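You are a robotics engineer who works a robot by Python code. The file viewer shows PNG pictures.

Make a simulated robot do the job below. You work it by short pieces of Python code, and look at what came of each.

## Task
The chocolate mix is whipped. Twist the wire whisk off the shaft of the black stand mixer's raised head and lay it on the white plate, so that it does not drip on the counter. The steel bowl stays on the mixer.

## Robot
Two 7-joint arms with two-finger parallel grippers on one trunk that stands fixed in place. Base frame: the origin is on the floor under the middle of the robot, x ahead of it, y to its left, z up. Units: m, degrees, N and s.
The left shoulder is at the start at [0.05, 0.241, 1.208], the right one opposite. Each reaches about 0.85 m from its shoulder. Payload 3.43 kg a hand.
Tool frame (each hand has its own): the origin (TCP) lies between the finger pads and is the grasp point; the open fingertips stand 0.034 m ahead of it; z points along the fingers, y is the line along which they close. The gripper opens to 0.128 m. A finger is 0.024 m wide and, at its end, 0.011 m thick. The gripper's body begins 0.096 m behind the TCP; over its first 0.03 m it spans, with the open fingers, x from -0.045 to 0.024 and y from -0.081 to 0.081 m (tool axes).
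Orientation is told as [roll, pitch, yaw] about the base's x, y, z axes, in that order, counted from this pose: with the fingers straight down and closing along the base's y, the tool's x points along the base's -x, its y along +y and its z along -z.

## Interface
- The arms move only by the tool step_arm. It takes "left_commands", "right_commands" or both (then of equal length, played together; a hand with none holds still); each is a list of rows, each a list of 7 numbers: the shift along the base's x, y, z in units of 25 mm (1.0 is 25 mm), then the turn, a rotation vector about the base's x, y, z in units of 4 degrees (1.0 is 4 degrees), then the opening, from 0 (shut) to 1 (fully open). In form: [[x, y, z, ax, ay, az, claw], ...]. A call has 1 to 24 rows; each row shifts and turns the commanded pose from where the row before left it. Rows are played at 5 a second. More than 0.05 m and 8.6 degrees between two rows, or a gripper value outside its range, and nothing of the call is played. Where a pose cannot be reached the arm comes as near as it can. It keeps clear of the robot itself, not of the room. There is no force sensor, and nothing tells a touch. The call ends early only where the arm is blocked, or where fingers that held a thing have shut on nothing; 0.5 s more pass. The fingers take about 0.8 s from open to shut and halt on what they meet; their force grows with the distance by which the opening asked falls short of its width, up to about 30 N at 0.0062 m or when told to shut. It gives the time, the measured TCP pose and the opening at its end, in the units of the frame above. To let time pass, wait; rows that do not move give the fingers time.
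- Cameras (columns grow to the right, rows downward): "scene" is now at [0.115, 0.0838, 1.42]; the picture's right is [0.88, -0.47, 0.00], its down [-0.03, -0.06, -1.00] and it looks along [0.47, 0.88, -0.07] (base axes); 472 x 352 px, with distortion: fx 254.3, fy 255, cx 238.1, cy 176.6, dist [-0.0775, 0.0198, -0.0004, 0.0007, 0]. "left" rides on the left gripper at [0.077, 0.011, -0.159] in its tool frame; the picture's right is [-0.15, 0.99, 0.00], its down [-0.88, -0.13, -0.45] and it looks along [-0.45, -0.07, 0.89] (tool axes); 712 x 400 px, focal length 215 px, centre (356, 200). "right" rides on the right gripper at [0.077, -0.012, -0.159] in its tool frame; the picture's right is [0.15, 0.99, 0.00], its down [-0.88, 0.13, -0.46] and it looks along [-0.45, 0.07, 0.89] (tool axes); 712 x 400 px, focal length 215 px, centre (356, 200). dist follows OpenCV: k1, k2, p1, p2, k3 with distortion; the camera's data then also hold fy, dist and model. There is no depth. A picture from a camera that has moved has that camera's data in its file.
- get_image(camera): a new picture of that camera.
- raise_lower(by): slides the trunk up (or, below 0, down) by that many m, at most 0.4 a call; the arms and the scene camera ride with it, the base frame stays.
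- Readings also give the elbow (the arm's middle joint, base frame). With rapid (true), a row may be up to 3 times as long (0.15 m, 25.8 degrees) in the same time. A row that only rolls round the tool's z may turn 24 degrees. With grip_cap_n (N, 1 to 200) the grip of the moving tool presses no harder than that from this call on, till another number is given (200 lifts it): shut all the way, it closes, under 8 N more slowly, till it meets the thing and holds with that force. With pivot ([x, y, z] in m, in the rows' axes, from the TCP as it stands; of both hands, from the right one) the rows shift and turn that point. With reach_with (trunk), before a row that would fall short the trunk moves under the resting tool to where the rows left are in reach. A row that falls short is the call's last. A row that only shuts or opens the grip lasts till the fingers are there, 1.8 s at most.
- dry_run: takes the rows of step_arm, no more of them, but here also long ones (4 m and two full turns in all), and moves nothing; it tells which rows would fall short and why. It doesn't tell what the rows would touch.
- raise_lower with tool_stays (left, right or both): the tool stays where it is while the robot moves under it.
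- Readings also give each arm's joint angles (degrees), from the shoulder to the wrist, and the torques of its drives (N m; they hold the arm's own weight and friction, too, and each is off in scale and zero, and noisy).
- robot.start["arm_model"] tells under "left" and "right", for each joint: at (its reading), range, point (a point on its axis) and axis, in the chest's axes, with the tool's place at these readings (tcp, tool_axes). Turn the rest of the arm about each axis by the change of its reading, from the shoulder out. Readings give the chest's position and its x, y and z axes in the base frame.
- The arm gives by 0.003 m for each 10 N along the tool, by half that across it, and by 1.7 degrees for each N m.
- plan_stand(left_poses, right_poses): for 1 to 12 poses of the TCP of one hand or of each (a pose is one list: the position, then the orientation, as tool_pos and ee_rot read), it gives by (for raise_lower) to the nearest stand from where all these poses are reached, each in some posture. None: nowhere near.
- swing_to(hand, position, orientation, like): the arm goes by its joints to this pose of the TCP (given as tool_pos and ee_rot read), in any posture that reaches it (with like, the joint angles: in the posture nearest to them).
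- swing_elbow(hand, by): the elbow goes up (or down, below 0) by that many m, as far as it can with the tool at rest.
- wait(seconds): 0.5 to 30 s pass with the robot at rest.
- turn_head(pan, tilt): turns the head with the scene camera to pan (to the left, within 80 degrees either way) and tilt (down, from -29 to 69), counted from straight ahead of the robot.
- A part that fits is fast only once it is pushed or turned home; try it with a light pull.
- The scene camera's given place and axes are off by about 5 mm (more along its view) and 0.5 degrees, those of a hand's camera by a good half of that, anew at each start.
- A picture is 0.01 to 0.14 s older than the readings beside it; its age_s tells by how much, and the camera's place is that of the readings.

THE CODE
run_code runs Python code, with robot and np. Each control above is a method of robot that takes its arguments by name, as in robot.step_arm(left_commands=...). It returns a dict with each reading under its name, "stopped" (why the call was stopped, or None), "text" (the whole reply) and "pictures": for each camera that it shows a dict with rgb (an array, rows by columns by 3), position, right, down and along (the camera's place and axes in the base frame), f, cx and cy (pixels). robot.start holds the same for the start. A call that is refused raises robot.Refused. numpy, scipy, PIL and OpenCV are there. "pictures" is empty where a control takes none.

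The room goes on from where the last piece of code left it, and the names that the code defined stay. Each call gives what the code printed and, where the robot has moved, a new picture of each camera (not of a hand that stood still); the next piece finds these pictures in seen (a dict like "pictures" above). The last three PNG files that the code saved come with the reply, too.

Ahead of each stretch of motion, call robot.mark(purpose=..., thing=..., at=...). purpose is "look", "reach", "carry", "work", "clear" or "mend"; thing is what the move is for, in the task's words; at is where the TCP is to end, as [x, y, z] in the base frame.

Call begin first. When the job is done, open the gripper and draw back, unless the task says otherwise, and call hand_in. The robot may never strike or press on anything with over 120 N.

Request:
begin()

```text
The code runs in /workdir/runs/start0.
clock: 0.0
left_tool_pos: [0.2415, 0.2834, 1.33]
left_ee_rot: [0.2, 0.1, 0.0]
left_width: 0.1279
left_joint angles: [3.8, 131.3, 47.1, 103.5, -30.7, 115.2, -134.5]
left_joint torques: [3.77, 6.1, 2.65, -3.91, -0.09, 0.01, 0.0]
left_elbow: [0.0467, 0.4657, 1.423]
right_tool_pos: [0.3039, 0.0309, 1.3315]
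right_ee_rot: [0.0, -0.1, -0.2]
right_width: 0.1278
right_joint angles: [134.2, 2.3, -74.4, 72.3, -48.9, 114.8, -94.1]
right_joint torques: [10.47, 3.67, 4.22, -3.49, 0.04, -0.06, 0.02]
right_elbow: [0.2668, -0.2348, 1.4267]
trunk travel left (down, up): [-0.38, 0.022]
chest position: [-0.0003, 0.0001, 1.2078]
chest axes: [[1.0, 0.0, 0.0], [0.0, 1.0, 0.0], [0.0, 0.0, 1.0]]
head pan, tilt: [61.7, 4.2]
at 0 s; pictures: scene, right, left
```

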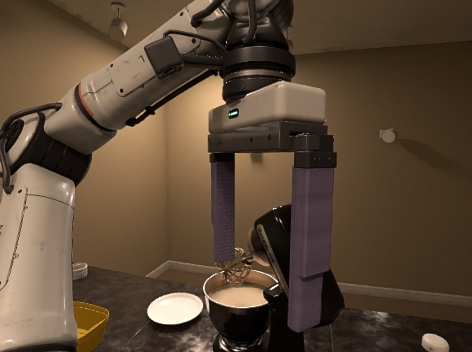

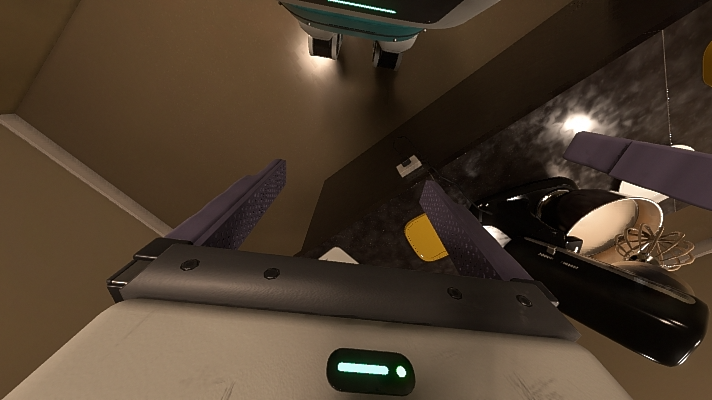

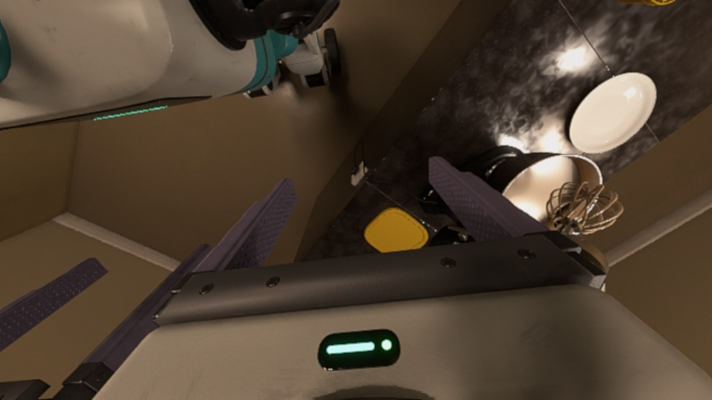

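```python
import numpy as np, cv2, json
from PIL import Image
S=robot.start
print(S.keys())
for k,v in S.items():
    if k not in('pictures',): print(k,v)
for c,p in S['pictures'].items():
    print(c,{k:v for k,v in p.items() if k!='rgb'})
    im=Image.fromarray(p['rgb']); im.resize((im.width*3 if c=='scene' else im.width*2,im.height*3 if c=='scene' else im.height*2),Image.LANCZOS).save(f'{c}0.png')
```

```text
dict_keys(['stopped', 'text', 'clock', 'left_tool_pos', 'left_ee_rot', 'left_width', 'left_joint angles', 'left_joint torques', 'left_elbow', 'right_tool_pos', 'right_ee_rot', 'right_width', 'right_joint angles', 'right_joint torques', 'right_elbow', 'trunk travel left (down, up)', 'chest position', 'chest axes', 'head pan, tilt', 'pictures', 'arm_model'])
stopped None
text clock: 0.0
left_tool_pos: [0.2415, 0.2834, 1.33]
left_ee_rot: [0.2, 0.1, 0.0]
left_width: 0.1279
left_joint angles: [3.8, 131.3, 47.1, 103.5, -30.7, 115.2, -134.5]
left_joint torques: [3.77, 6.1, 2.65, -3.91, -0.09, 0.01, 0.0]
left_elbow: [0.0467, 0.4657, 1.423]
right_tool_pos: [0.3039, 0.0309, 1.3315]
right_ee_rot: [0.0, -0.1, -0.2]
right_width: 0.1278
right_joint angles: [134.2, 2.3, -74.4, 72.3, -48.9, 114.8, -94.1]
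right_joint torques: [10.47, 3.67, 4.22, -3.49, 0.04, -0.06, 0.02]
right_elbow: [0.2668, -0.2348, 1.4267]
trunk travel left (down, up): [-0.38, 0.022]
chest position: [-0.0003, 0.0001, 1.2078]
chest axes: [[1.0, 0.0, 0.0], [0.0, 1.0, 0.0], [0.0, 0.0, 1.0]]
head pan, tilt: [61.7, 4.2]
clock 0.0
left_tool_pos [0.2415, 0.2834, 1.33]
left_ee_rot [0.2, 0.1, 0.0]
left_width 0.1279
left_joint angles [3.8, 131.3, 47.1, 103.5, -30.7, 115.2, -134.5]
left_joint torques [3.77, 6.1, 2.65, -3.91, -0.09, 0.01, 0.0]
left_elbow [0.0467, 0.4657, 1.423]
right_tool_pos [0.3039, 0.0309, 1.3315]
right_ee_rot [0.0, -0.1, -0.2]
right_width 0.1278
right_joint angles [134.2, 2.3, -74.4, 72.3, -48.9, 114.8, -94.1]
right_joint torques [10.47, 3.67, 4.22, -3.49, 0.04, -0.06, 0.02]
right_elbow [0.2668, -0.2348, 1.4267]
trunk travel left (down, up) [-0.38, 0.022]
chest position [-0.0003, 0.0001, 1.2078]
chest axes [[1.0, 0.0, 0.0], [0.0, 1.0, 0.0], [0.0, 0.0, 1.0]]
head pan, tilt [61.7, 4.2]
arm_model {'left': {'at': [3.8, 131.3, 47.08, 103.55, -30.71, 115.16, -134.53], 'range': [[-66.0, 170.0], [-23.0, 147.0], [-147.0, 147.0], [2.0, 144.0], [-164.0, 164.0], [-115.0, 115.0], [-172.0, 172.0]], 'point': [[0.05, 0.1767, 0.0], [0.05, 0.2411, 0.0], [0.0459, 0.311, 0.0612], [0.0493, 0.4644, 0.216], [0.1124, 0.4147, 0.2722], [0.2421, 0.283, 0.3586], [0.242, 0.2831, 0.3036]], 'axis': [[0.0, -1.0, 0.0], [0.9978, 0.0, 0.0664], [0.0438, -0.7513, -0.6585], [0.7646, 0.4494, -0.4619], [-0.6354, 0.6458, -0.4233], [0.7126, 0.7016, 0.0009], [0.0008, -0.0021, 1.0]], 'slides': [False, False, False, False, False, False, False], 'tcp': [0.2419, 0.2835, 0.1226], 'tool_axes': [[-1.0, -0.0004, 0.0008], [-0.0004, 1.0, 0.0021], [-0.0008, 0.0021, -1.0]]}, 'right': {'at': [134.15, 2.32, -74.35, 72.31, -48.91, 114.81, -94.09], 'range':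 [[-66.0, 170.0], [-23.0, 147.0], [-147.0, 147.0], [2.0, 144.0], [-164.0, 164.0], [-115.0, 115.0], [-172.0, 172.0]], 'point': [[0.05, -0.1768, 0.0], [0.05, -0.2412, 0.0], [0.1167, -0.2449, 0.0647], [0.269, -0.2345, 0.2202], [0.29, -0.1543, 0.2726], [0.3033, 0.0302, 0.3586], [0.3033, 0.0303, 0.3036]], 'axis': [[0.0, -1.0, 0.0], [0.6966, 0.0, -0.7175], [0.7169, -0.0405, 0.696], [-0.6786, -0.2695, 0.6833], [0.0656, 0.9043, 0.4218], [-0.9974, 0.0724, -0.0001], [0.0003, 0.0024, -1.0]], 'slides': [False, False, False, False, False, False, False], 'tcp': [0.3034, 0.0308, 0.1226], 'tool_axes': [[-1.0, 0.0011, -0.0003], [0.0011, 1.0, 0.0024], [0.0003, 0.0024, -1.0]]}}
scene {'position': array([0.115 , 0.0838, 1.42  ]), 'right': array([ 0.8809, -0.4734,  0.    ]), 'down': array([-0.0348, -0.0648, -0.9973]), 'along': array([ 0.4721,  0.8785, -0.0736]), 'f': 254.3, 'cx': 238.1, 'cy': 176.6, 'fy': 255.0, 'dist': array([-0.0775,  0.0198, -0.0004,  0.0007,  0.    ]), 'model': 'radial', 'age_s': 0.091}
right {'position': array([0.2269, 0.0191, 1.4912]), 'right': array([-0.144 ,  0.9896,  0.003 ]), 'down': array([0.8804, 0.1267, 0.4569]), 'along': array([ 0.4516,  0.0684, -0.8895]), 'f': 215.2, 'cx': 356.0, 'cy': 200.0, 'age_s': 0.072}
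left {'position': array([0.1658, 0.2955, 1.4897]), 'right': array([0.1455, 0.9894, 0.0027]), 'down': array([ 0.8805, -0.1307,  0.4556]), 'along': array([ 0.4512, -0.0639, -0.8901]), 'f': 215.2, 'cx': 356.0, 'cy': 200.0, 'age_s': 0.082}
at 0 s; pictures: scene0.png, right0.png, left0.png
```

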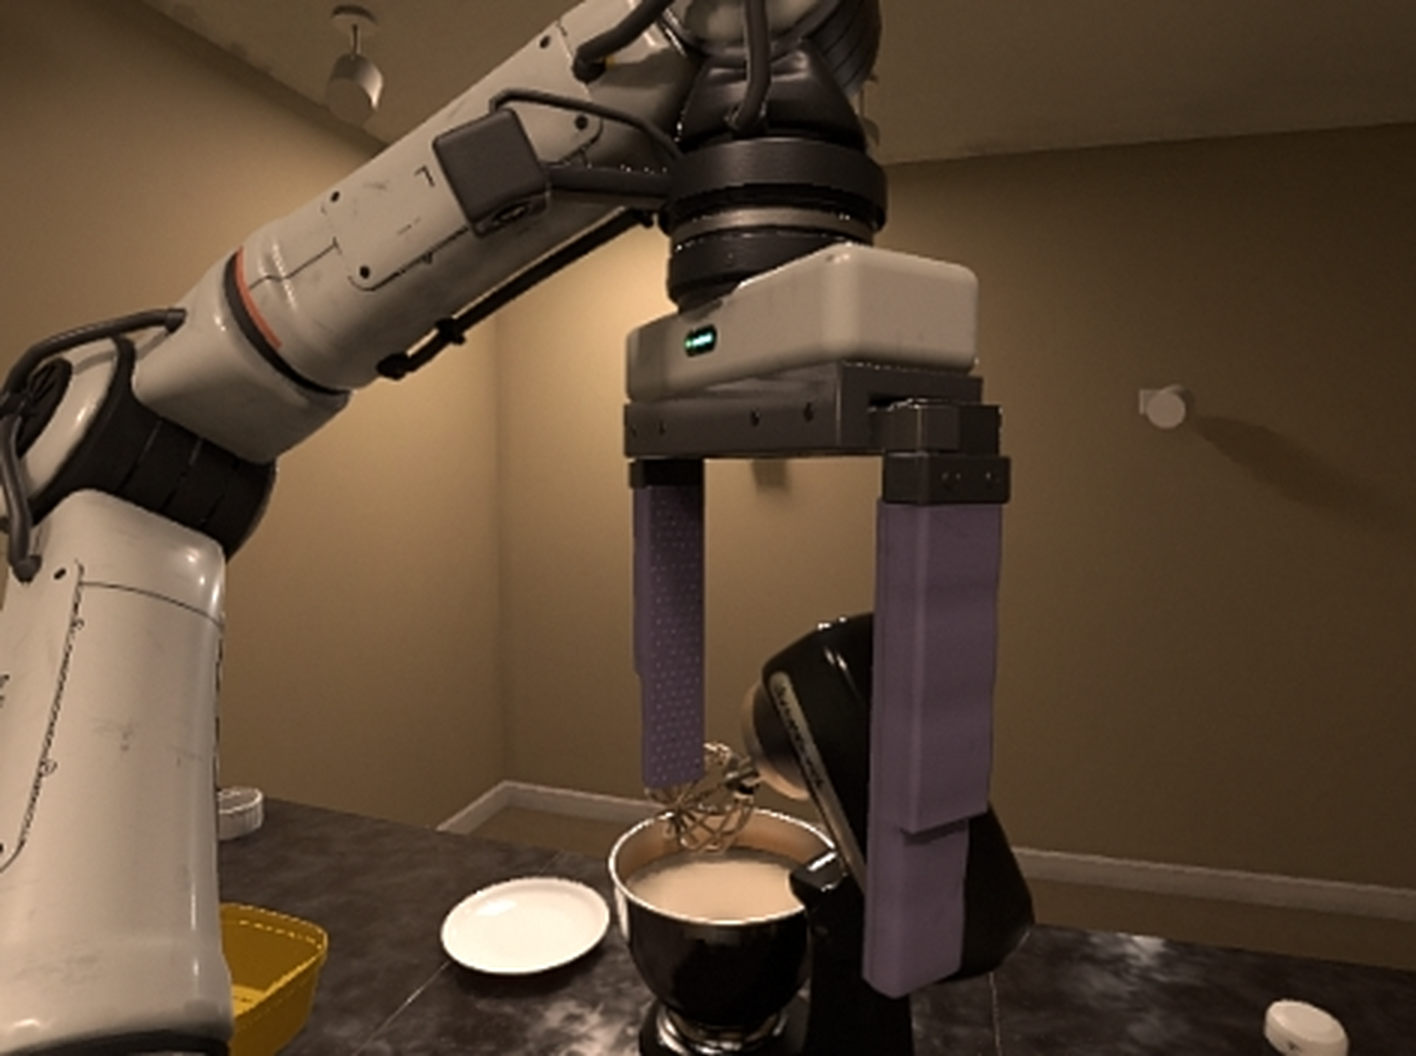

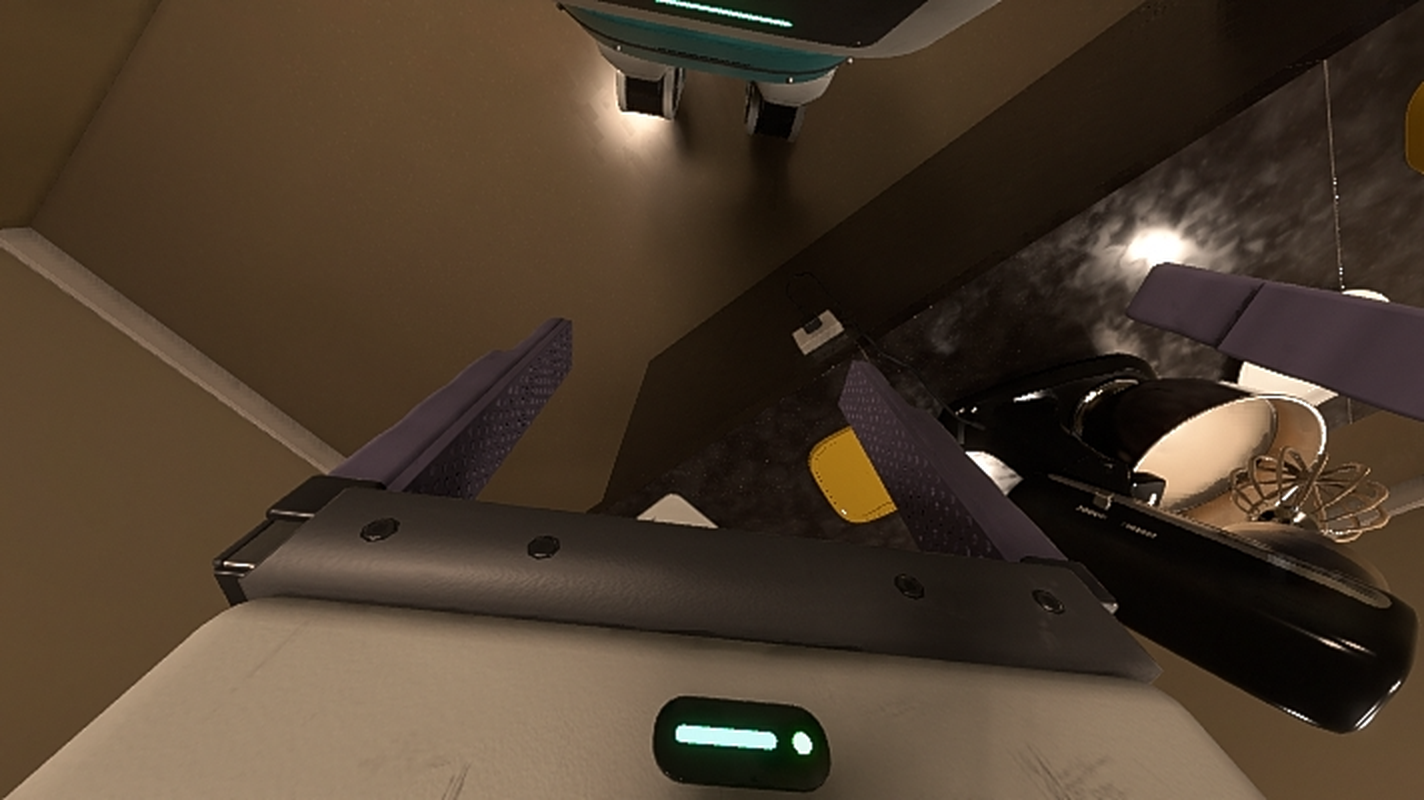

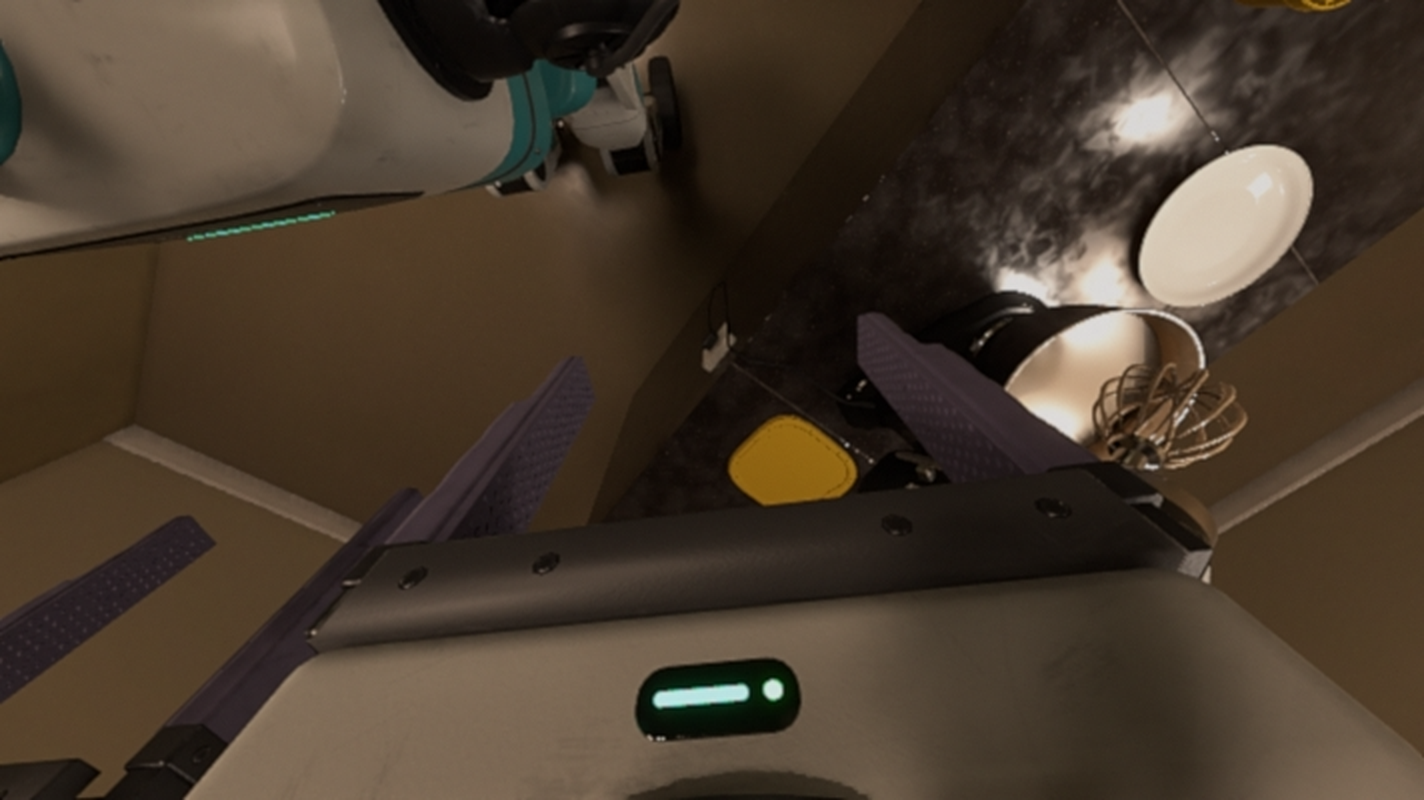

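```python
from scipy.spatial.transform import Rotation as Rot
from scipy.optimize import least_squares
np.set_printoptions(precision=4,suppress=True,linewidth=160)
def Kmat(p): return np.array([[p['f'],0,p['cx']],[0,p.get('fy',p['f']),p['cy']],[0,0,1.]])
def Rc(p): return np.array([p['right'],p['down'],p['along']],float)
def ray(p,u,v):
    d=p.get('dist',None)
    x=cv2.undistortPoints(np.array([[[u,v]]],float),Kmat(p),np.array(d,float) if d is not None else None)[0,0]
    r=Rc(p).T@np.array([x[0],x[1],1.]); return np.array(p['position'],float),r/np.linalg.norm(r)
def proj(p,X):
    X=np.atleast_2d(np.array(X,float)); Y=(X-p['position'])@Rc(p).T
    d=p.get('dist',None)
    uv,_=cv2.projectPoints(Y,np.zeros(3),np.zeros(3),Kmat(p),np.array(d,float) if d is not None else None)
    return uv[:,0]
def tri(obs):
    A=np.zeros((3,3));b=np.zeros(3);R=[]
    for p,u,v in obs:
        o,d=ray(p,u,v);M=np.eye(3)-np.outer(d,d);A+=M;b+=M@o;R.append((o,M))
    X=np.linalg.solve(A,b); return X,[round(float(np.linalg.norm(M@(X-o))),4) for o,M in R]
def onz(p,u,v,z):
    o,d=ray(p,u,v);return o+d*(z-o[2])/d[2]
def crop(p,box,s,name,pts=None,gamma=1.0,grid=10,lines=None):
    x0,y0,x1,y1=box
    a=p['rgb'][y0:y1,x0:x1].astype(float)/255
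    a=(a**gamma*255).astype(np.uint8)
    im=np.array(Image.fromarray(a).resize(((x1-x0)*s,(y1-y0)*s),Image.BICUBIC))
    T=lambda u,v:(int(round((u-x0+.5)*s)),int(round((v-y0+.5)*s)))
    if grid:
        for x in range((x0//grid+1)*grid,x1,grid):
            cv2.line(im,(T(x,0)[0],0),(T(x,0)[0],8),(0,255,0),1);cv2.putText(im,str(x),(T(x,0)[0]-12,20),0,.4,(0,255,0),1)
        for y in range((y0//grid+1)*grid,y1,grid):
            cv2.line(im,(0,T(0,y)[1]),(8,T(0,y)[1]),(0,255,0),1);cv2.putText(im,str(y),(10,T(0,y)[1]+4),0,.4,(0,255,0),1)
    if pts is not None:
        for u,v in pts: cv2.circle(im,T(u,v),2,(0,255,255),-1)
    if lines is not None:
        for L in lines:
            cv2.polylines(im,[np.array([T(u,v) for u,v in L],np.int32)],False,(0,255,255),1,cv2.LINE_AA)
    Image.fromarray(im).save(name)
P0=S['pictures']
crop(P0['scene'],(190,195,320,325),8,'a.png',gamma=.7)
crop(P0['right'],(560,180,712,310),8,'b.png',gamma=.7)
crop(P0['left'],(490,135,640,285),7,'c.png',gamma=.7)
print(tri([(P0['scene'],234,266),(P0['right'],655,246),(P0['left'],585,208)]))
print(tri([(P0['scene'],175,308),(P0['left'],613,112)]))
```

```text
(array([0.4403, 0.7201, 1.1117]), [0.0058, 0.0047, 0.0026])
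(array([0.3234, 0.9764, 0.8648]), [0.0036, 0.0036])
at 0 s; pictures: a.png, b.png, c.png
```

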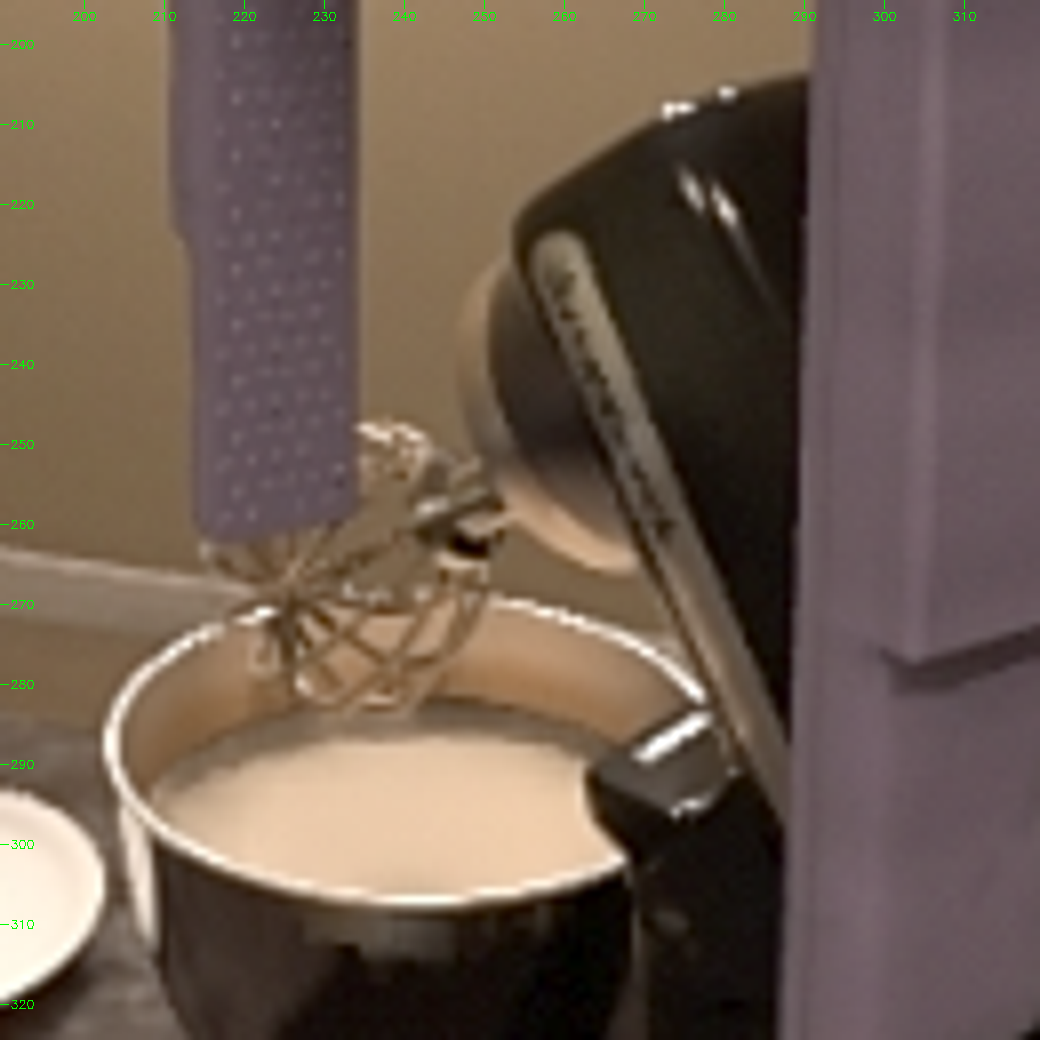

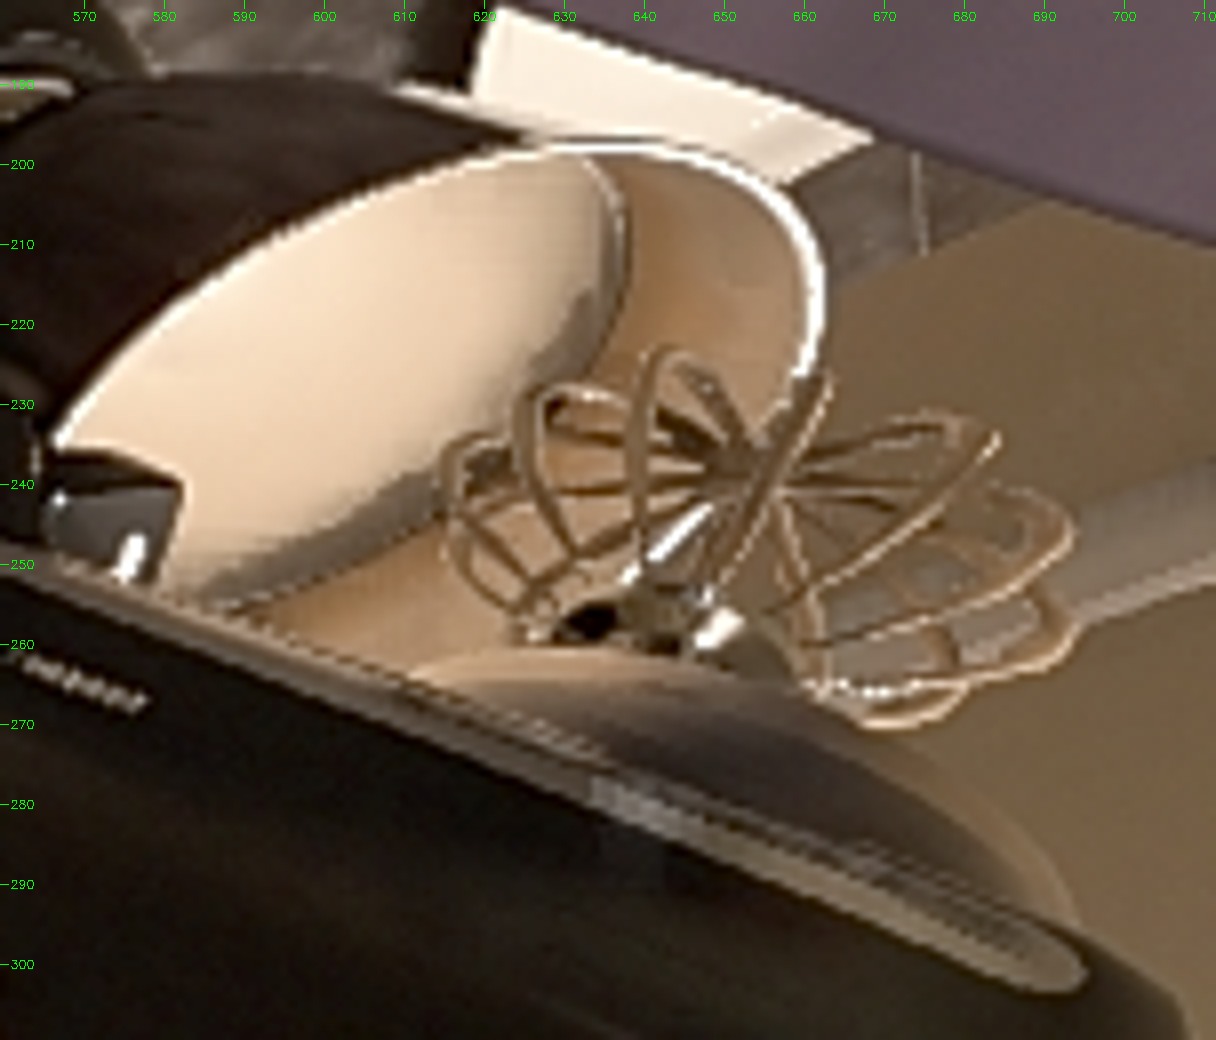

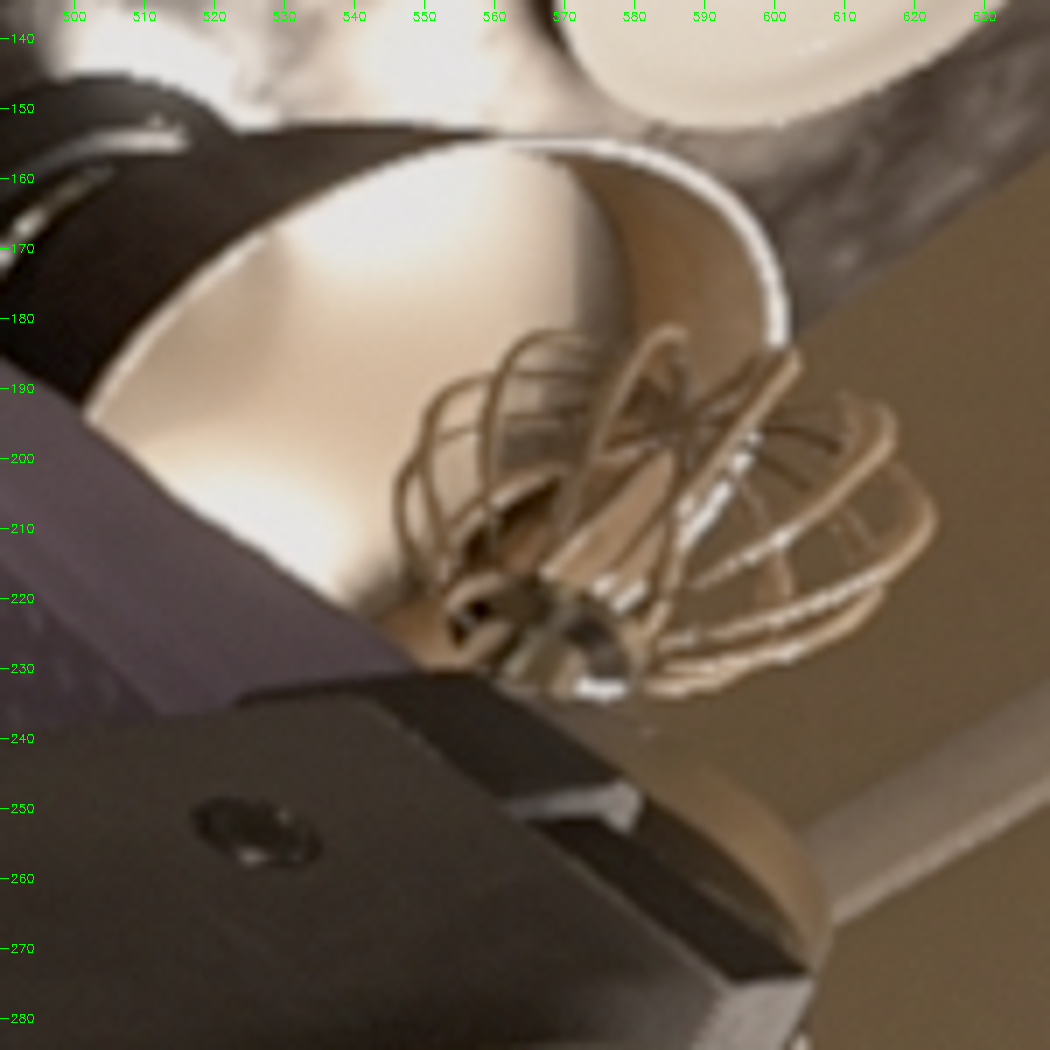

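```python
sc,ri,le=P0['scene'],P0['right'],P0['left']
def c2(box,s,x,y): return (box[0]+x/s-.5,box[1]+y/s-.5)
A=lambda x,y:(sc,*c2((190,195),8,x,y)); B=lambda x,y:(ri,*c2((560,180),8,x,y)); C=lambda x,y:(le,*c2((490,135),7,x,y))
tip=tri([A(285,597),B(752,478),C(680,422)]);print('tip',tip)
hub=tri([A(455,510),B(640,630),C(545,635)]);print('hub',hub)
d=tip[0]-hub[0];print(np.linalg.norm(d),d/np.linalg.norm(d))
def fitcirc(obs,x0):
    def res(x):
        return [np.linalg.norm(onz(p,u,v,x[2])[:2]-x[:2])-x[3] for p,u,v in obs]
    r=least_squares(res,x0);return r.x,np.abs(r.fun).max()
bowl=[A(110,740),A(160,832),A(280,885),A(430,902),A(600,865),A(680,680),A(560,618),A(200,635),A(130,690),
 B(70,425),B(200,285),B(400,178),B(600,147),B(760,190),B(817,290),
 C(100,400),C(250,245),C(400,165),C(550,145),C(700,185),C(778,310)]
print('bowl',fitcirc(bowl,[.45,.7,1.05,.1]))
def mask_contour(p,seed,thr):
    g=p['rgb'].astype(float).mean(2); m=(g>thr).astype(np.uint8)
    m=cv2.morphologyEx(m,cv2.MORPH_OPEN,np.ones((5,5),np.uint8))
    n,l=cv2.connectedComponents(m); mm=(l==l[seed[1],seed[0]]).astype(np.uint8)
    return max(cv2.findContours(mm,cv2.RETR_EXTERNAL,cv2.CHAIN_APPROX_NONE)[0],key=len)[:,0]
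c1=mask_contour(sc,(175,308),170);c2_=mask_contour(le,(613,112),150)
print(c1.min(0),c1.max(0),c2_.min(0),c2_.max(0))
pl=[(sc,*q) for q in c1[::4]]+[(le,*q) for q in c2_[::6]]
print('plate',fitcirc(pl,[.32,.97,.86,.1]))
crop(le,(400,0,712,280),4,'a.png',gamma=.55,grid=20)
crop(ri,(400,100,712,400),4,'b.png',gamma=.55,grid=20)
crop(sc,(50,190,400,352),4,'c.png',gamma=.55,grid=20)
```

```text
tip (array([0.4289, 0.7445, 1.0897]), [0.0027, 0.0043, 0.0028])
hub (array([0.4557, 0.6665, 1.1433]), [0.0029, 0.0027, 0.0003])
0.09825090411593858 [-0.2721  0.7932 -0.5448]
bowl (array([0.4559, 0.699 , 1.0519, 0.1088]), np.float64(0.00531280615784642))
[148 293] [202 323] [570  73] [655 152]
plate (array([0.3236, 0.956 , 0.8827, 0.0975]), np.float64(0.0037105002584307684))
at 0 s; pictures: a.png, b.png, c.png
```

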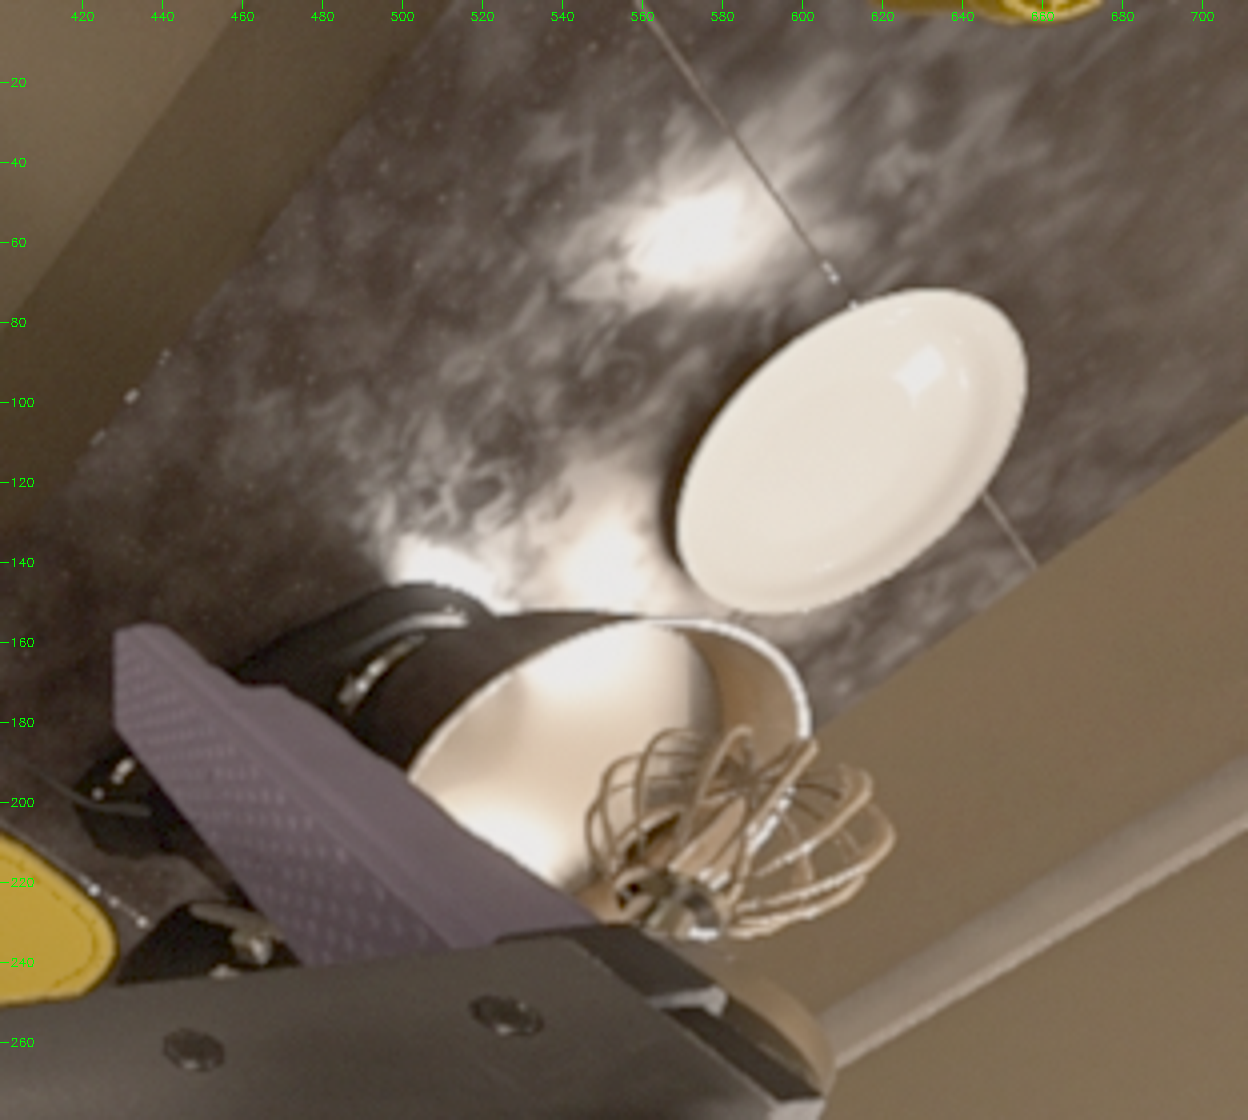

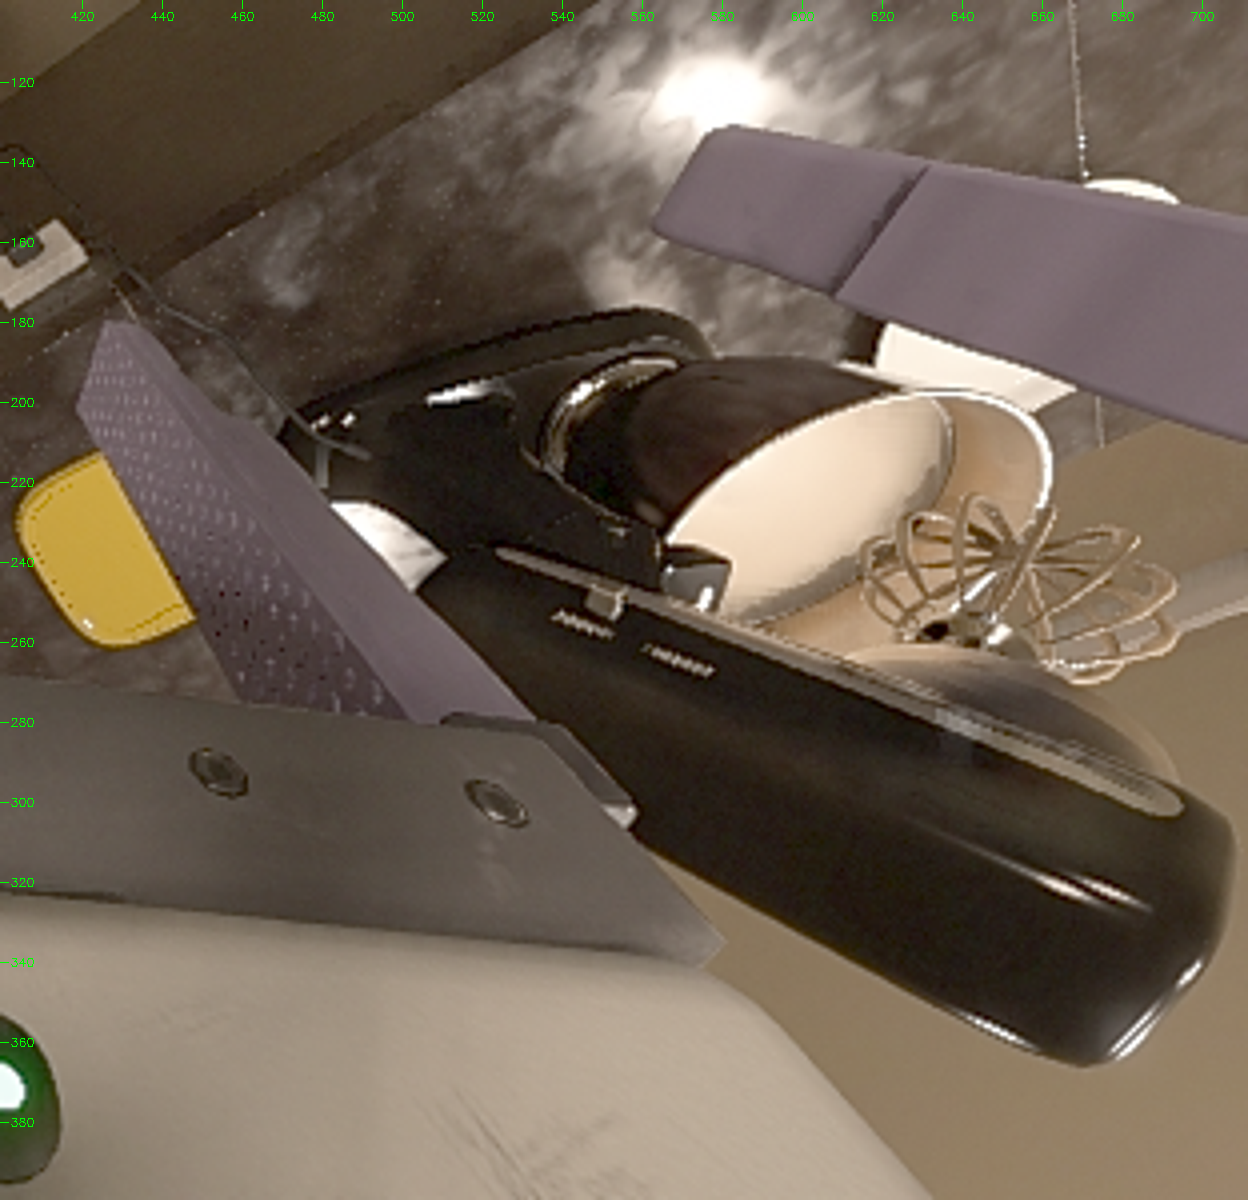

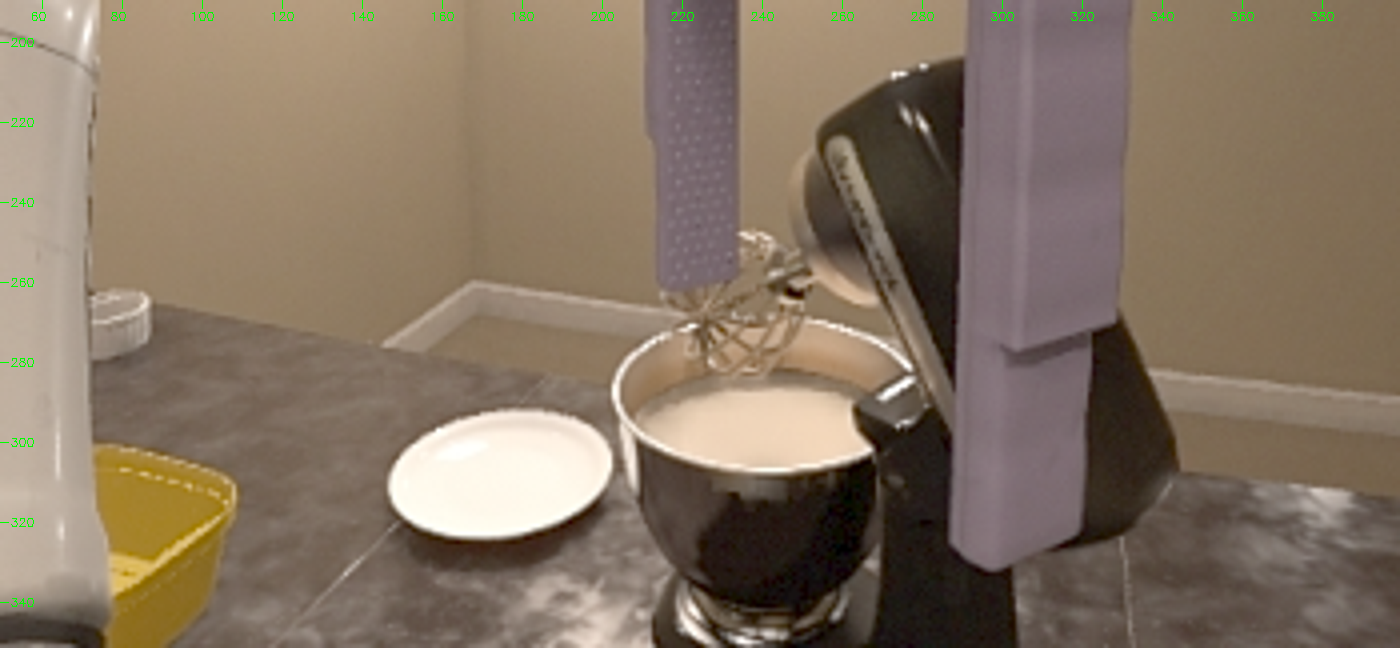

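```python
B4=lambda x,y:(ri,*c2((400,100),4,x,y)); A4=lambda x,y:(sc,*c2((50,190),4,x,y)); C4=lambda x,y:(le,*c2((400,0),4,x,y))
def plane(o1,o2):
    n=np.cross(ray(*o1)[1],ray(*o2)[1]);return n/np.linalg.norm(n)
n1=plane(A(555,255),A(775,780));n2=plane(B4(500,552),B4(1165,795))
u=np.cross(n1,n2);u/=np.linalg.norm(u);u*=np.sign(u[2]);print('u',u,np.degrees(np.arctan2(u[1],u[0])),np.degrees(np.arcsin(u[2])),np.degrees(np.arccos(abs(n1@n2))))
print('strip front',tri([A(548,238),B(1080,980)]))
print('neck',tri([A(590,770),B(180,487)]))
# counter edges
for z in (.86,):
    print([onz(*C4(*q),z) for q in [(100,435),(440,15),(820,722),(1240,420),(650,20),(1035,565)]])
    print([onz(*A4(*q),z) for q in [(160,300),(600,385),(1390,495),(275,640),(395,525),(540,378)]])
print('yellow',[onz(*A4(*q),.94) for q in [(235,490),(100,448),(110,600)]])
AM=S['arm_model']['left']
def fk(q,chest=np.array([0,0,1.2078]),all=False):
    R=np.eye(3);t=np.zeros(3);pts=[]
    for i in range(7):
        ax=np.array(AM['axis'][i]);ax/=np.linalg.norm(ax);p=np.array(AM['point'][i])
        pts.append(R@p+t+chest)
        Ri=Rot.from_rotvec(ax*np.radians(q[i]-AM['at'][i])).as_matrix()
        t=R@(p-Ri@p)+t;R=R@Ri
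    P=R@np.array(AM['tcp'])+t+chest;Rt=R@np.array(AM['tool_axes']).T
    return (P,Rt,pts) if all else (P,Rt)
R0=np.diag([-1.,1,-1])
def rpy2R(e): return Rot.from_euler('xyz',e,degrees=True).as_matrix()@R0
def R2rpy(R): return Rot.from_matrix(R@R0.T).as_euler('xyz',degrees=True)
lo,hi=np.array(AM['range']).T
def ik(P,R,q0,dz=0,w=2e-5):
    ch=np.array([0,0,1.2078+dz])
    def res(q):
        p,r=fk(q,ch);return np.r_[p-P,.2*Rot.from_matrix(r@R.T).as_rotvec(),w*(q-q0)]
    r=least_squares(res,np.clip(q0,lo+.1,hi-.1),bounds=(lo,hi));return r.x,np.linalg.norm(r.fun[:6]),fk(r.x,ch,True)[2][3]
def frame(yaw,tilt):
    y,t=np.radians([yaw,tilt]);f=np.array([np.cos(y),np.sin(y),0]);s=np.array([-np.sin(y),np.cos(y),0]);Z=np.array([0,0,1.])
    return f*np.sin(t)-Z*np.cos(t),s,f*np.cos(t)+Z*np.sin(t)
a,s,u=frame(108,57);H=hub[0]
def gR(phi,sg=1):
    p=np.radians(phi);z=-(s*np.cos(p)+u*np.sin(p));x=sg*a;return np.c_[x,np.cross(z,x),z]
q0=np.array(S['left_joint angles'])
for sg in(1,-1):
    q=q0
    for phi in (30,15,0,-15,45,60,90,110):
        q,e,el=ik(H,gR(phi,sg),q);print(sg,phi,q.round(0),round(e,4),el,R2rpy(gR(phi,sg)).round(0))
```

```text
u [-0.2447  0.355   0.9023] 124.57984104622042 64.45752232132698 12.976780715498634
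strip front (array([0.4514, 0.6065, 1.257 ]), [0.0012, 0.0012])
neck (array([0.466 , 0.6002, 1.0801]), [0.0001, 0.0001])
[array([0.2368, 0.4738, 0.86  ]), array([0.0451, 0.6629, 0.86  ]), array([0.5299, 1.0346, 0.86  ]), array([0.3391, 1.2329, 0.86  ]), array([0.0645, 0.7803, 0.86  ]), array([0.4229, 1.143 , 0.86  ])]
[array([0.0188, 1.5715, 0.86  ]), array([0.469 , 1.1025, 0.86  ]), array([1.0237, 0.5537, 0.86  ]), array([0.1225, 0.8454, 0.86  ]), array([0.2253, 0.9479, 0.86  ]), array([0.4145, 1.1479, 0.86  ])]
yellow [array([0.1027, 0.9239, 0.94  ]), array([-0.0003,  1.0373,  0.94  ]), array([0.0233, 0.8228, 0.94  ])]
1 30 [ -66.   66.   62.  100. -164.    0. -172.] 0.0888 [-0.0468  0.5314  1.1545] [ 60. -33. -72.]
1 15 [ -66.   64.   65.  103. -164.    5. -172.] 0.0409 [-0.0548  0.5281  1.1518] [ 75. -33. -72.]
1 0 [ -66.   63.   67.  105. -164.    8. -172.] 0.0098 [-0.0613  0.5253  1.1497] [ 90. -33. -72.]
1 -15 [ -56.   60.   62.  106. -164.   12. -172.] 0.0532 [-0.0596  0.5188  1.122 ] [105. -33. -72.]
1 45 [ -66.   71.   58.   88. -164.  -16. -167.] 0.1361 [-0.023   0.5398  1.1635] [ 45. -33. -72.]
1 60 [ -66.  120.    6.    2. -164. -101. -119.] 0.0274 [0.1996 0.5097 1.2527] [ 30. -33. -72.]
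1 90 [ -61.  126.  -12.    7. -162. -109. -119.] 0.0417 [0.2152 0.4952 1.2758] [  0. -33. -72.]
1 110 [ -63.  130.  -19.    9. -164. -115. -122.] 0.0862 [0.2316 0.4823 1.2811] [-20. -33. -72.]
-1 30 [-16.  63.  57.  88. -94.  64. -79.] 0.0 [0.0257 0.5257 1.0856] [-60.  33. 108.]
-1 15 [ -15.   52.   57.   99. -105.   51.  -76.] 0.0 [0.0131 0.4948 1.0324] [-75.  33. 108.]
-1 0 [ -11.   40.   53.  105. -118.   37.  -74.] 0.0 [0.0202 0.4525 0.9821] [-90.  33. 108.]
-1 -15 [  -4.   28.   49.  107. -127.   23.  -79.] 0.0 [0.0453 0.4021 0.9421] [-105.   33.  108.]
-1 45 [  4.  72.  42.  73. -91.  82. -84.] 0.0 [0.07   0.5401 1.1257] [-45.  33. 108.]
-1 60 [-25.  97.  37.  51. -55.  81. -97.] 0.0 [0.0851 0.5474 1.2458] [-30.  33. 108.]
-1 90 [ -63.  122.   45.    8.  -37.  109. -115.] 0.0417 [0.2152 0.4952 1.2759] [ -0.  33. 108.]
-1 110 [ -62.  129.    1.    9.   -3.  115. -120.] 0.0862 [0.231  0.483  1.2802] [ 20.  33. 108.]
at 0 s; pictures: none, as the robot has not moved
```

```python
rng=np.random.default_rng(0)
def iks(P,R,dz=0,n=25):
    out=[]
    for i in range(n):
        q,e,el=ik(P,R,rng.uniform(lo,hi),dz,w=1e-6)
        if e<1e-3: out.append((min((q-lo).min(),(hi-q).min()),q,el))
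    return sorted(out,key=lambda t:-t[0])
for sg in (1,-1):
    for phi in (0,30,60):
        o=iks(H,gR(phi,sg));print('sg',sg,'phi',phi,len(o))
        for m,q,el in o[:4]:print('   ',round(m),q.round(0),el.round(2))
def plR(yaw,pitch,sg):
    y,p=np.radians([yaw,pitch]);z=np.array([np.cos(y)*np.cos(p),np.sin(y)*np.cos(p),-np.sin(p)]);x=sg*np.array([-np.sin(y),np.cos(y),0]);return np.c_[x,np.cross(z,x),z]
PL=np.array([.324,.956,.87])
for sg in (1,-1):
    R=plR(66,45,sg);P=PL-sg*R[:,0]*.045+[0,0,.04]
    o=iks(P,R,-.05);print('plate',sg,P,len(o))
    for m,q,el in o[:4]:print('   ',round(m),q.round(0),el.round(2))
```

```text
sg 1 phi 0 16
    39 [-16.  43.  52. 105.  62. -32. -70.] [0.   0.47 1.  ]
    39 [-16.  43.  52. 105.  62. -33. -70.] [0.   0.46 1.  ]
    39 [ 20.  23.  62. 105.  52. -64. -97.] [0.15 0.38 0.95]
    39 [ -15.   43.   52.  105. -118.   33.  109.] [0.   0.46 0.99]
sg 1 phi 30 17
    46 [-20.  64.  58.  88. -92.  62. 101.] [0.02 0.53 1.09]
    40 [-26.  66.  61.  88.  91. -59. -79.] [0.01 0.53 1.1 ]
    38 [ 80. 109. -78.  88. -53.  34.  89.] [-0.03  0.54  1.23]
    36 [ 133.  111. -109.   88.  -79.   50.  100.] [-0.01  0.54  1.14]
sg 1 phi 60 18
    39 [ -9. 108.  -4.  51. -28.  73.  73.] [0.09 0.54 1.3 ]
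    37 [-12. 101.  14.  51. -45.  78.  79.] [0.08 0.54 1.27]
    34 [-21.  98.  31.  51. 127. -81. -98.] [0.08 0.55 1.25]
    33 [-28.  96.  41.  51. 124. -82. -97.] [0.09 0.55 1.24]
sg -1 phi 0 24
    39 [-22.  46.  52. 105.  62. -28. 115.] [-0.01  0.48  1.01]
    39 [ -0.  34.  55. 105.  60. -47.  98.] [0.06 0.43 0.96]
    39 [ -23.   47.   52.  105. -118.   27.  -64.] [-0.02  0.48  1.02]
    36 [ 39.  15.  71. 105.  42. -79.  69.] [0.24 0.34 0.98]
sg -1 phi 30 21
    49 [-17.  63.  57.  88. -94.  64. -79.] [0.02 0.53 1.09]
    46 [ -9.  61.  55.  88.  82. -69. 100.] [0.04 0.52 1.07]
    46 [ -8.  61.  55.  88.  81. -69. 100.] [0.04 0.52 1.07]
    39 [  3.  56.  53.  88.  74. -76.  98.] [0.07 0.51 1.05]
sg -1 phi 60 21
    40 [  -9.  107.   -0.   51.  -32.   74. -105.] [0.08 0.54 1.29]
    39 [  -9.  108.   -3.   51.  -28.   73. -106.] [0.08 0.54 1.3 ]
    38 [ -10.  109.   -6.   51.  -25.   73. -108.] [0.09 0.53 1.3 ]
    34 [-16.  99.  23.  51. 130. -79.  81.] [0.08 0.55 1.26]
plate 1 [0.3651 0.9377 0.91  ] 14
    24 [  78.   77. -102.   26.   94.  -34.  -67.] [0.13 0.54 1.14]
    24 [ 75.  77. -95.  26.  90. -35. -67.] [0.13 0.54 1.13]
    24 [  86.   77. -118.   26.  103.  -32.  -67.] [0.14 0.54 1.14]
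    24 [ 75.  77. -97.  26.  91. -35. -67.] [0.13 0.54 1.13]
plate -1 [0.3651 0.9377 0.91  ] 15
    24 [  83.   77. -113.   26.  100.  -33.  113.] [0.14 0.54 1.14]
    24 [ 70.  52.  87.  26. -55. -44.  72.] [0.22 0.5  1.1 ]
    24 [ 64.  52.  74.  26. -40. -47.  76.] [0.21 0.5  1.09]
    24 [ 51.  75. -46.  26.  66. -41. 111.] [0.13 0.54 1.11]
at 0 s; pictures: none, as the robot has not moved
```

```python
from scipy.spatial.transform import Slerp
last=S
def cur(): return np.array(last['left_tool_pos']),rpy2R(last['left_ee_rot'])
def prof(n,r=3):
    w=np.minimum(1,np.minimum(np.arange(1,n+1),np.arange(n,0,-1))/(r+.5));return np.cumsum(w)/w.sum()
def bez(pts,t):
    pts=[np.array(p,float) for p in pts]
    while len(pts)>1: pts=[p*(1-t)+q*t for p,q in zip(pts,pts[1:])]
    return pts[0]
def path(P1,R1,g0,g1,n,via=(),start=None,r=3):
    Pa,Ra=start or cur();sl=Slerp([0,1],Rot.from_matrix([Ra,R1]))
    return [(bez([Pa,*via,P1],t),sl(min(t,1)).as_matrix(),g0+(g1-g0)*t) for t in prof(n,r)]
def rows(poses,start=None):
    P,R=start or cur();out=[]
    for p,r,g in poses:
        out.append([*((p-P)/.025),*(Rot.from_matrix(r@R.T).as_rotvec(degrees=True)/4),float(np.clip(g,0,1))]);P,R=p,r
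    return [[float(x) for x in o] for o in out]
def go(rw,**k):
    global last
    last=robot.step_arm(left_commands=rw,**k);print(last['stopped']);print('\n'.join(l for l in last['text'].split('\n') if not l.startswith('right')));return last
a,s,u=frame(111,57)
Rp=gR(28,-1);Pp=H-.09*Rp[:,2]
ps=path(Pp,Rp,1,.6,22,via=[(.26,.6,1.25)]);rw=rows(ps)
print(Pp,np.linalg.norm(np.array(rw)[:,:3],axis=1).max()*.025,np.linalg.norm(np.array(rw)[:,3:6],axis=1).max()*4)
print(robot.dry_run(left_commands=rw)['text'])
q=q0
for p,r,g in ps[::2]:
    q,e,el=ik(p,r,q);print(p,q.round(0),round(e,4),el)
```

```text
[0.3732 0.6596 1.1787] 0.030821245153259087 7.194175776030754
every row is in reach
[0.2421 0.2927 1.3276] [   6.  130.   45.  104.  -31.  115. -134.] 0.0 [0.0439 0.4707 1.417 ]
[0.2455 0.3373 1.316 ] [  14.  122.   35.  105.  -36.  115. -132.] 0.0 [0.0236 0.4987 1.3794]
[0.252  0.3951 1.2997] [  30.  113.   18.  103.  -43.  115. -130.] 0.0 [0.0016 0.5235 1.3278]
[0.2606 0.4474 1.2837] [  52.  108.   -4.  100.  -50.  114. -127.] 0.0 [-0.0131  0.5361  1.2819]
[0.2711 0.4943 1.2678] [  66.  114.  -26.   96.  -50.  104. -130.] 0.0 [-0.051   0.5275  1.2735]
[0.2837 0.5357 1.2522] [  72.  118.  -39.   93.  -49.   95. -129.] 0.0 [-0.0734  0.5204  1.2651]
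[0.2983 0.5717 1.2367] [  76.  121.  -49.   91.  -48.   85. -125.] 0.0 [-0.0882  0.5151  1.2565]
[0.3148 0.6023 1.2214] [  79.  123.  -58.   92.  -46.   73. -120.] 0.0 [-0.099   0.5107  1.2486]
[0.3334 0.6274 1.2063] [  80.  125.  -65.   94.  -45.   61. -112.] 0.0 [-0.1071  0.5068  1.2433]
[0.354  0.647  1.1914] [  80.  126.  -71.   97.  -45.   46. -102.] 0.0 [-0.1114  0.504   1.2442]
[0.3699 0.6577 1.1808] [ 76. 126. -73. 100. -46.  34. -94.] 0.0 [-0.1105  0.5034  1.2524]
at 0 s; pictures: scene
```

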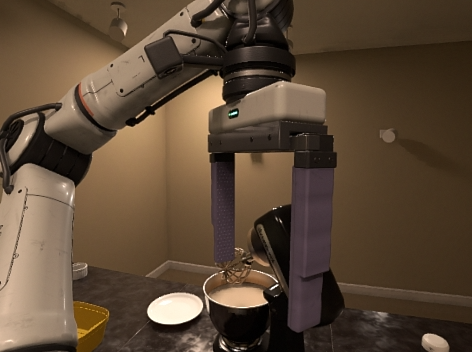

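```python
robot.mark(purpose="reach",thing="wire whisk",at=[float(x) for x in Pp])
last=robot.turn_head(pan=66,tilt=25)
ps=path(Pp,Rp,1,.6,22,via=[(.26,.6,1.25)])
go(rows(ps));
```

```text
None
clock: 5.9
left_tool_pos: [0.3741, 0.6598, 1.1787]
left_ee_rot: [-61.8, 33.0, 111.0]
left_width: 0.078
left_joint angles: [74.7, 126.1, -73.4, 100.9, -45.9, 31.6, -91.7]
left_joint torques: [-0.13, 4.19, 6.8, -0.72, 0.16, -0.95, 0.04]
left_elbow: [-0.1112, 0.503, 1.2602]
left joints allow a turn about the tool's z of: [90.0, -350.0]
trunk travel left (down, up): [-0.38, 0.022]
chest position: [-0.0002, -0.0, 1.2073]
chest axes: [[1.0, 0.0, -0.0001], [0.0, 1.0, 0.0001], [0.0001, -0.0001, 1.0]]
head pan, tilt: [66.0, 24.9]
at 6 s; pictures: scene, left
```

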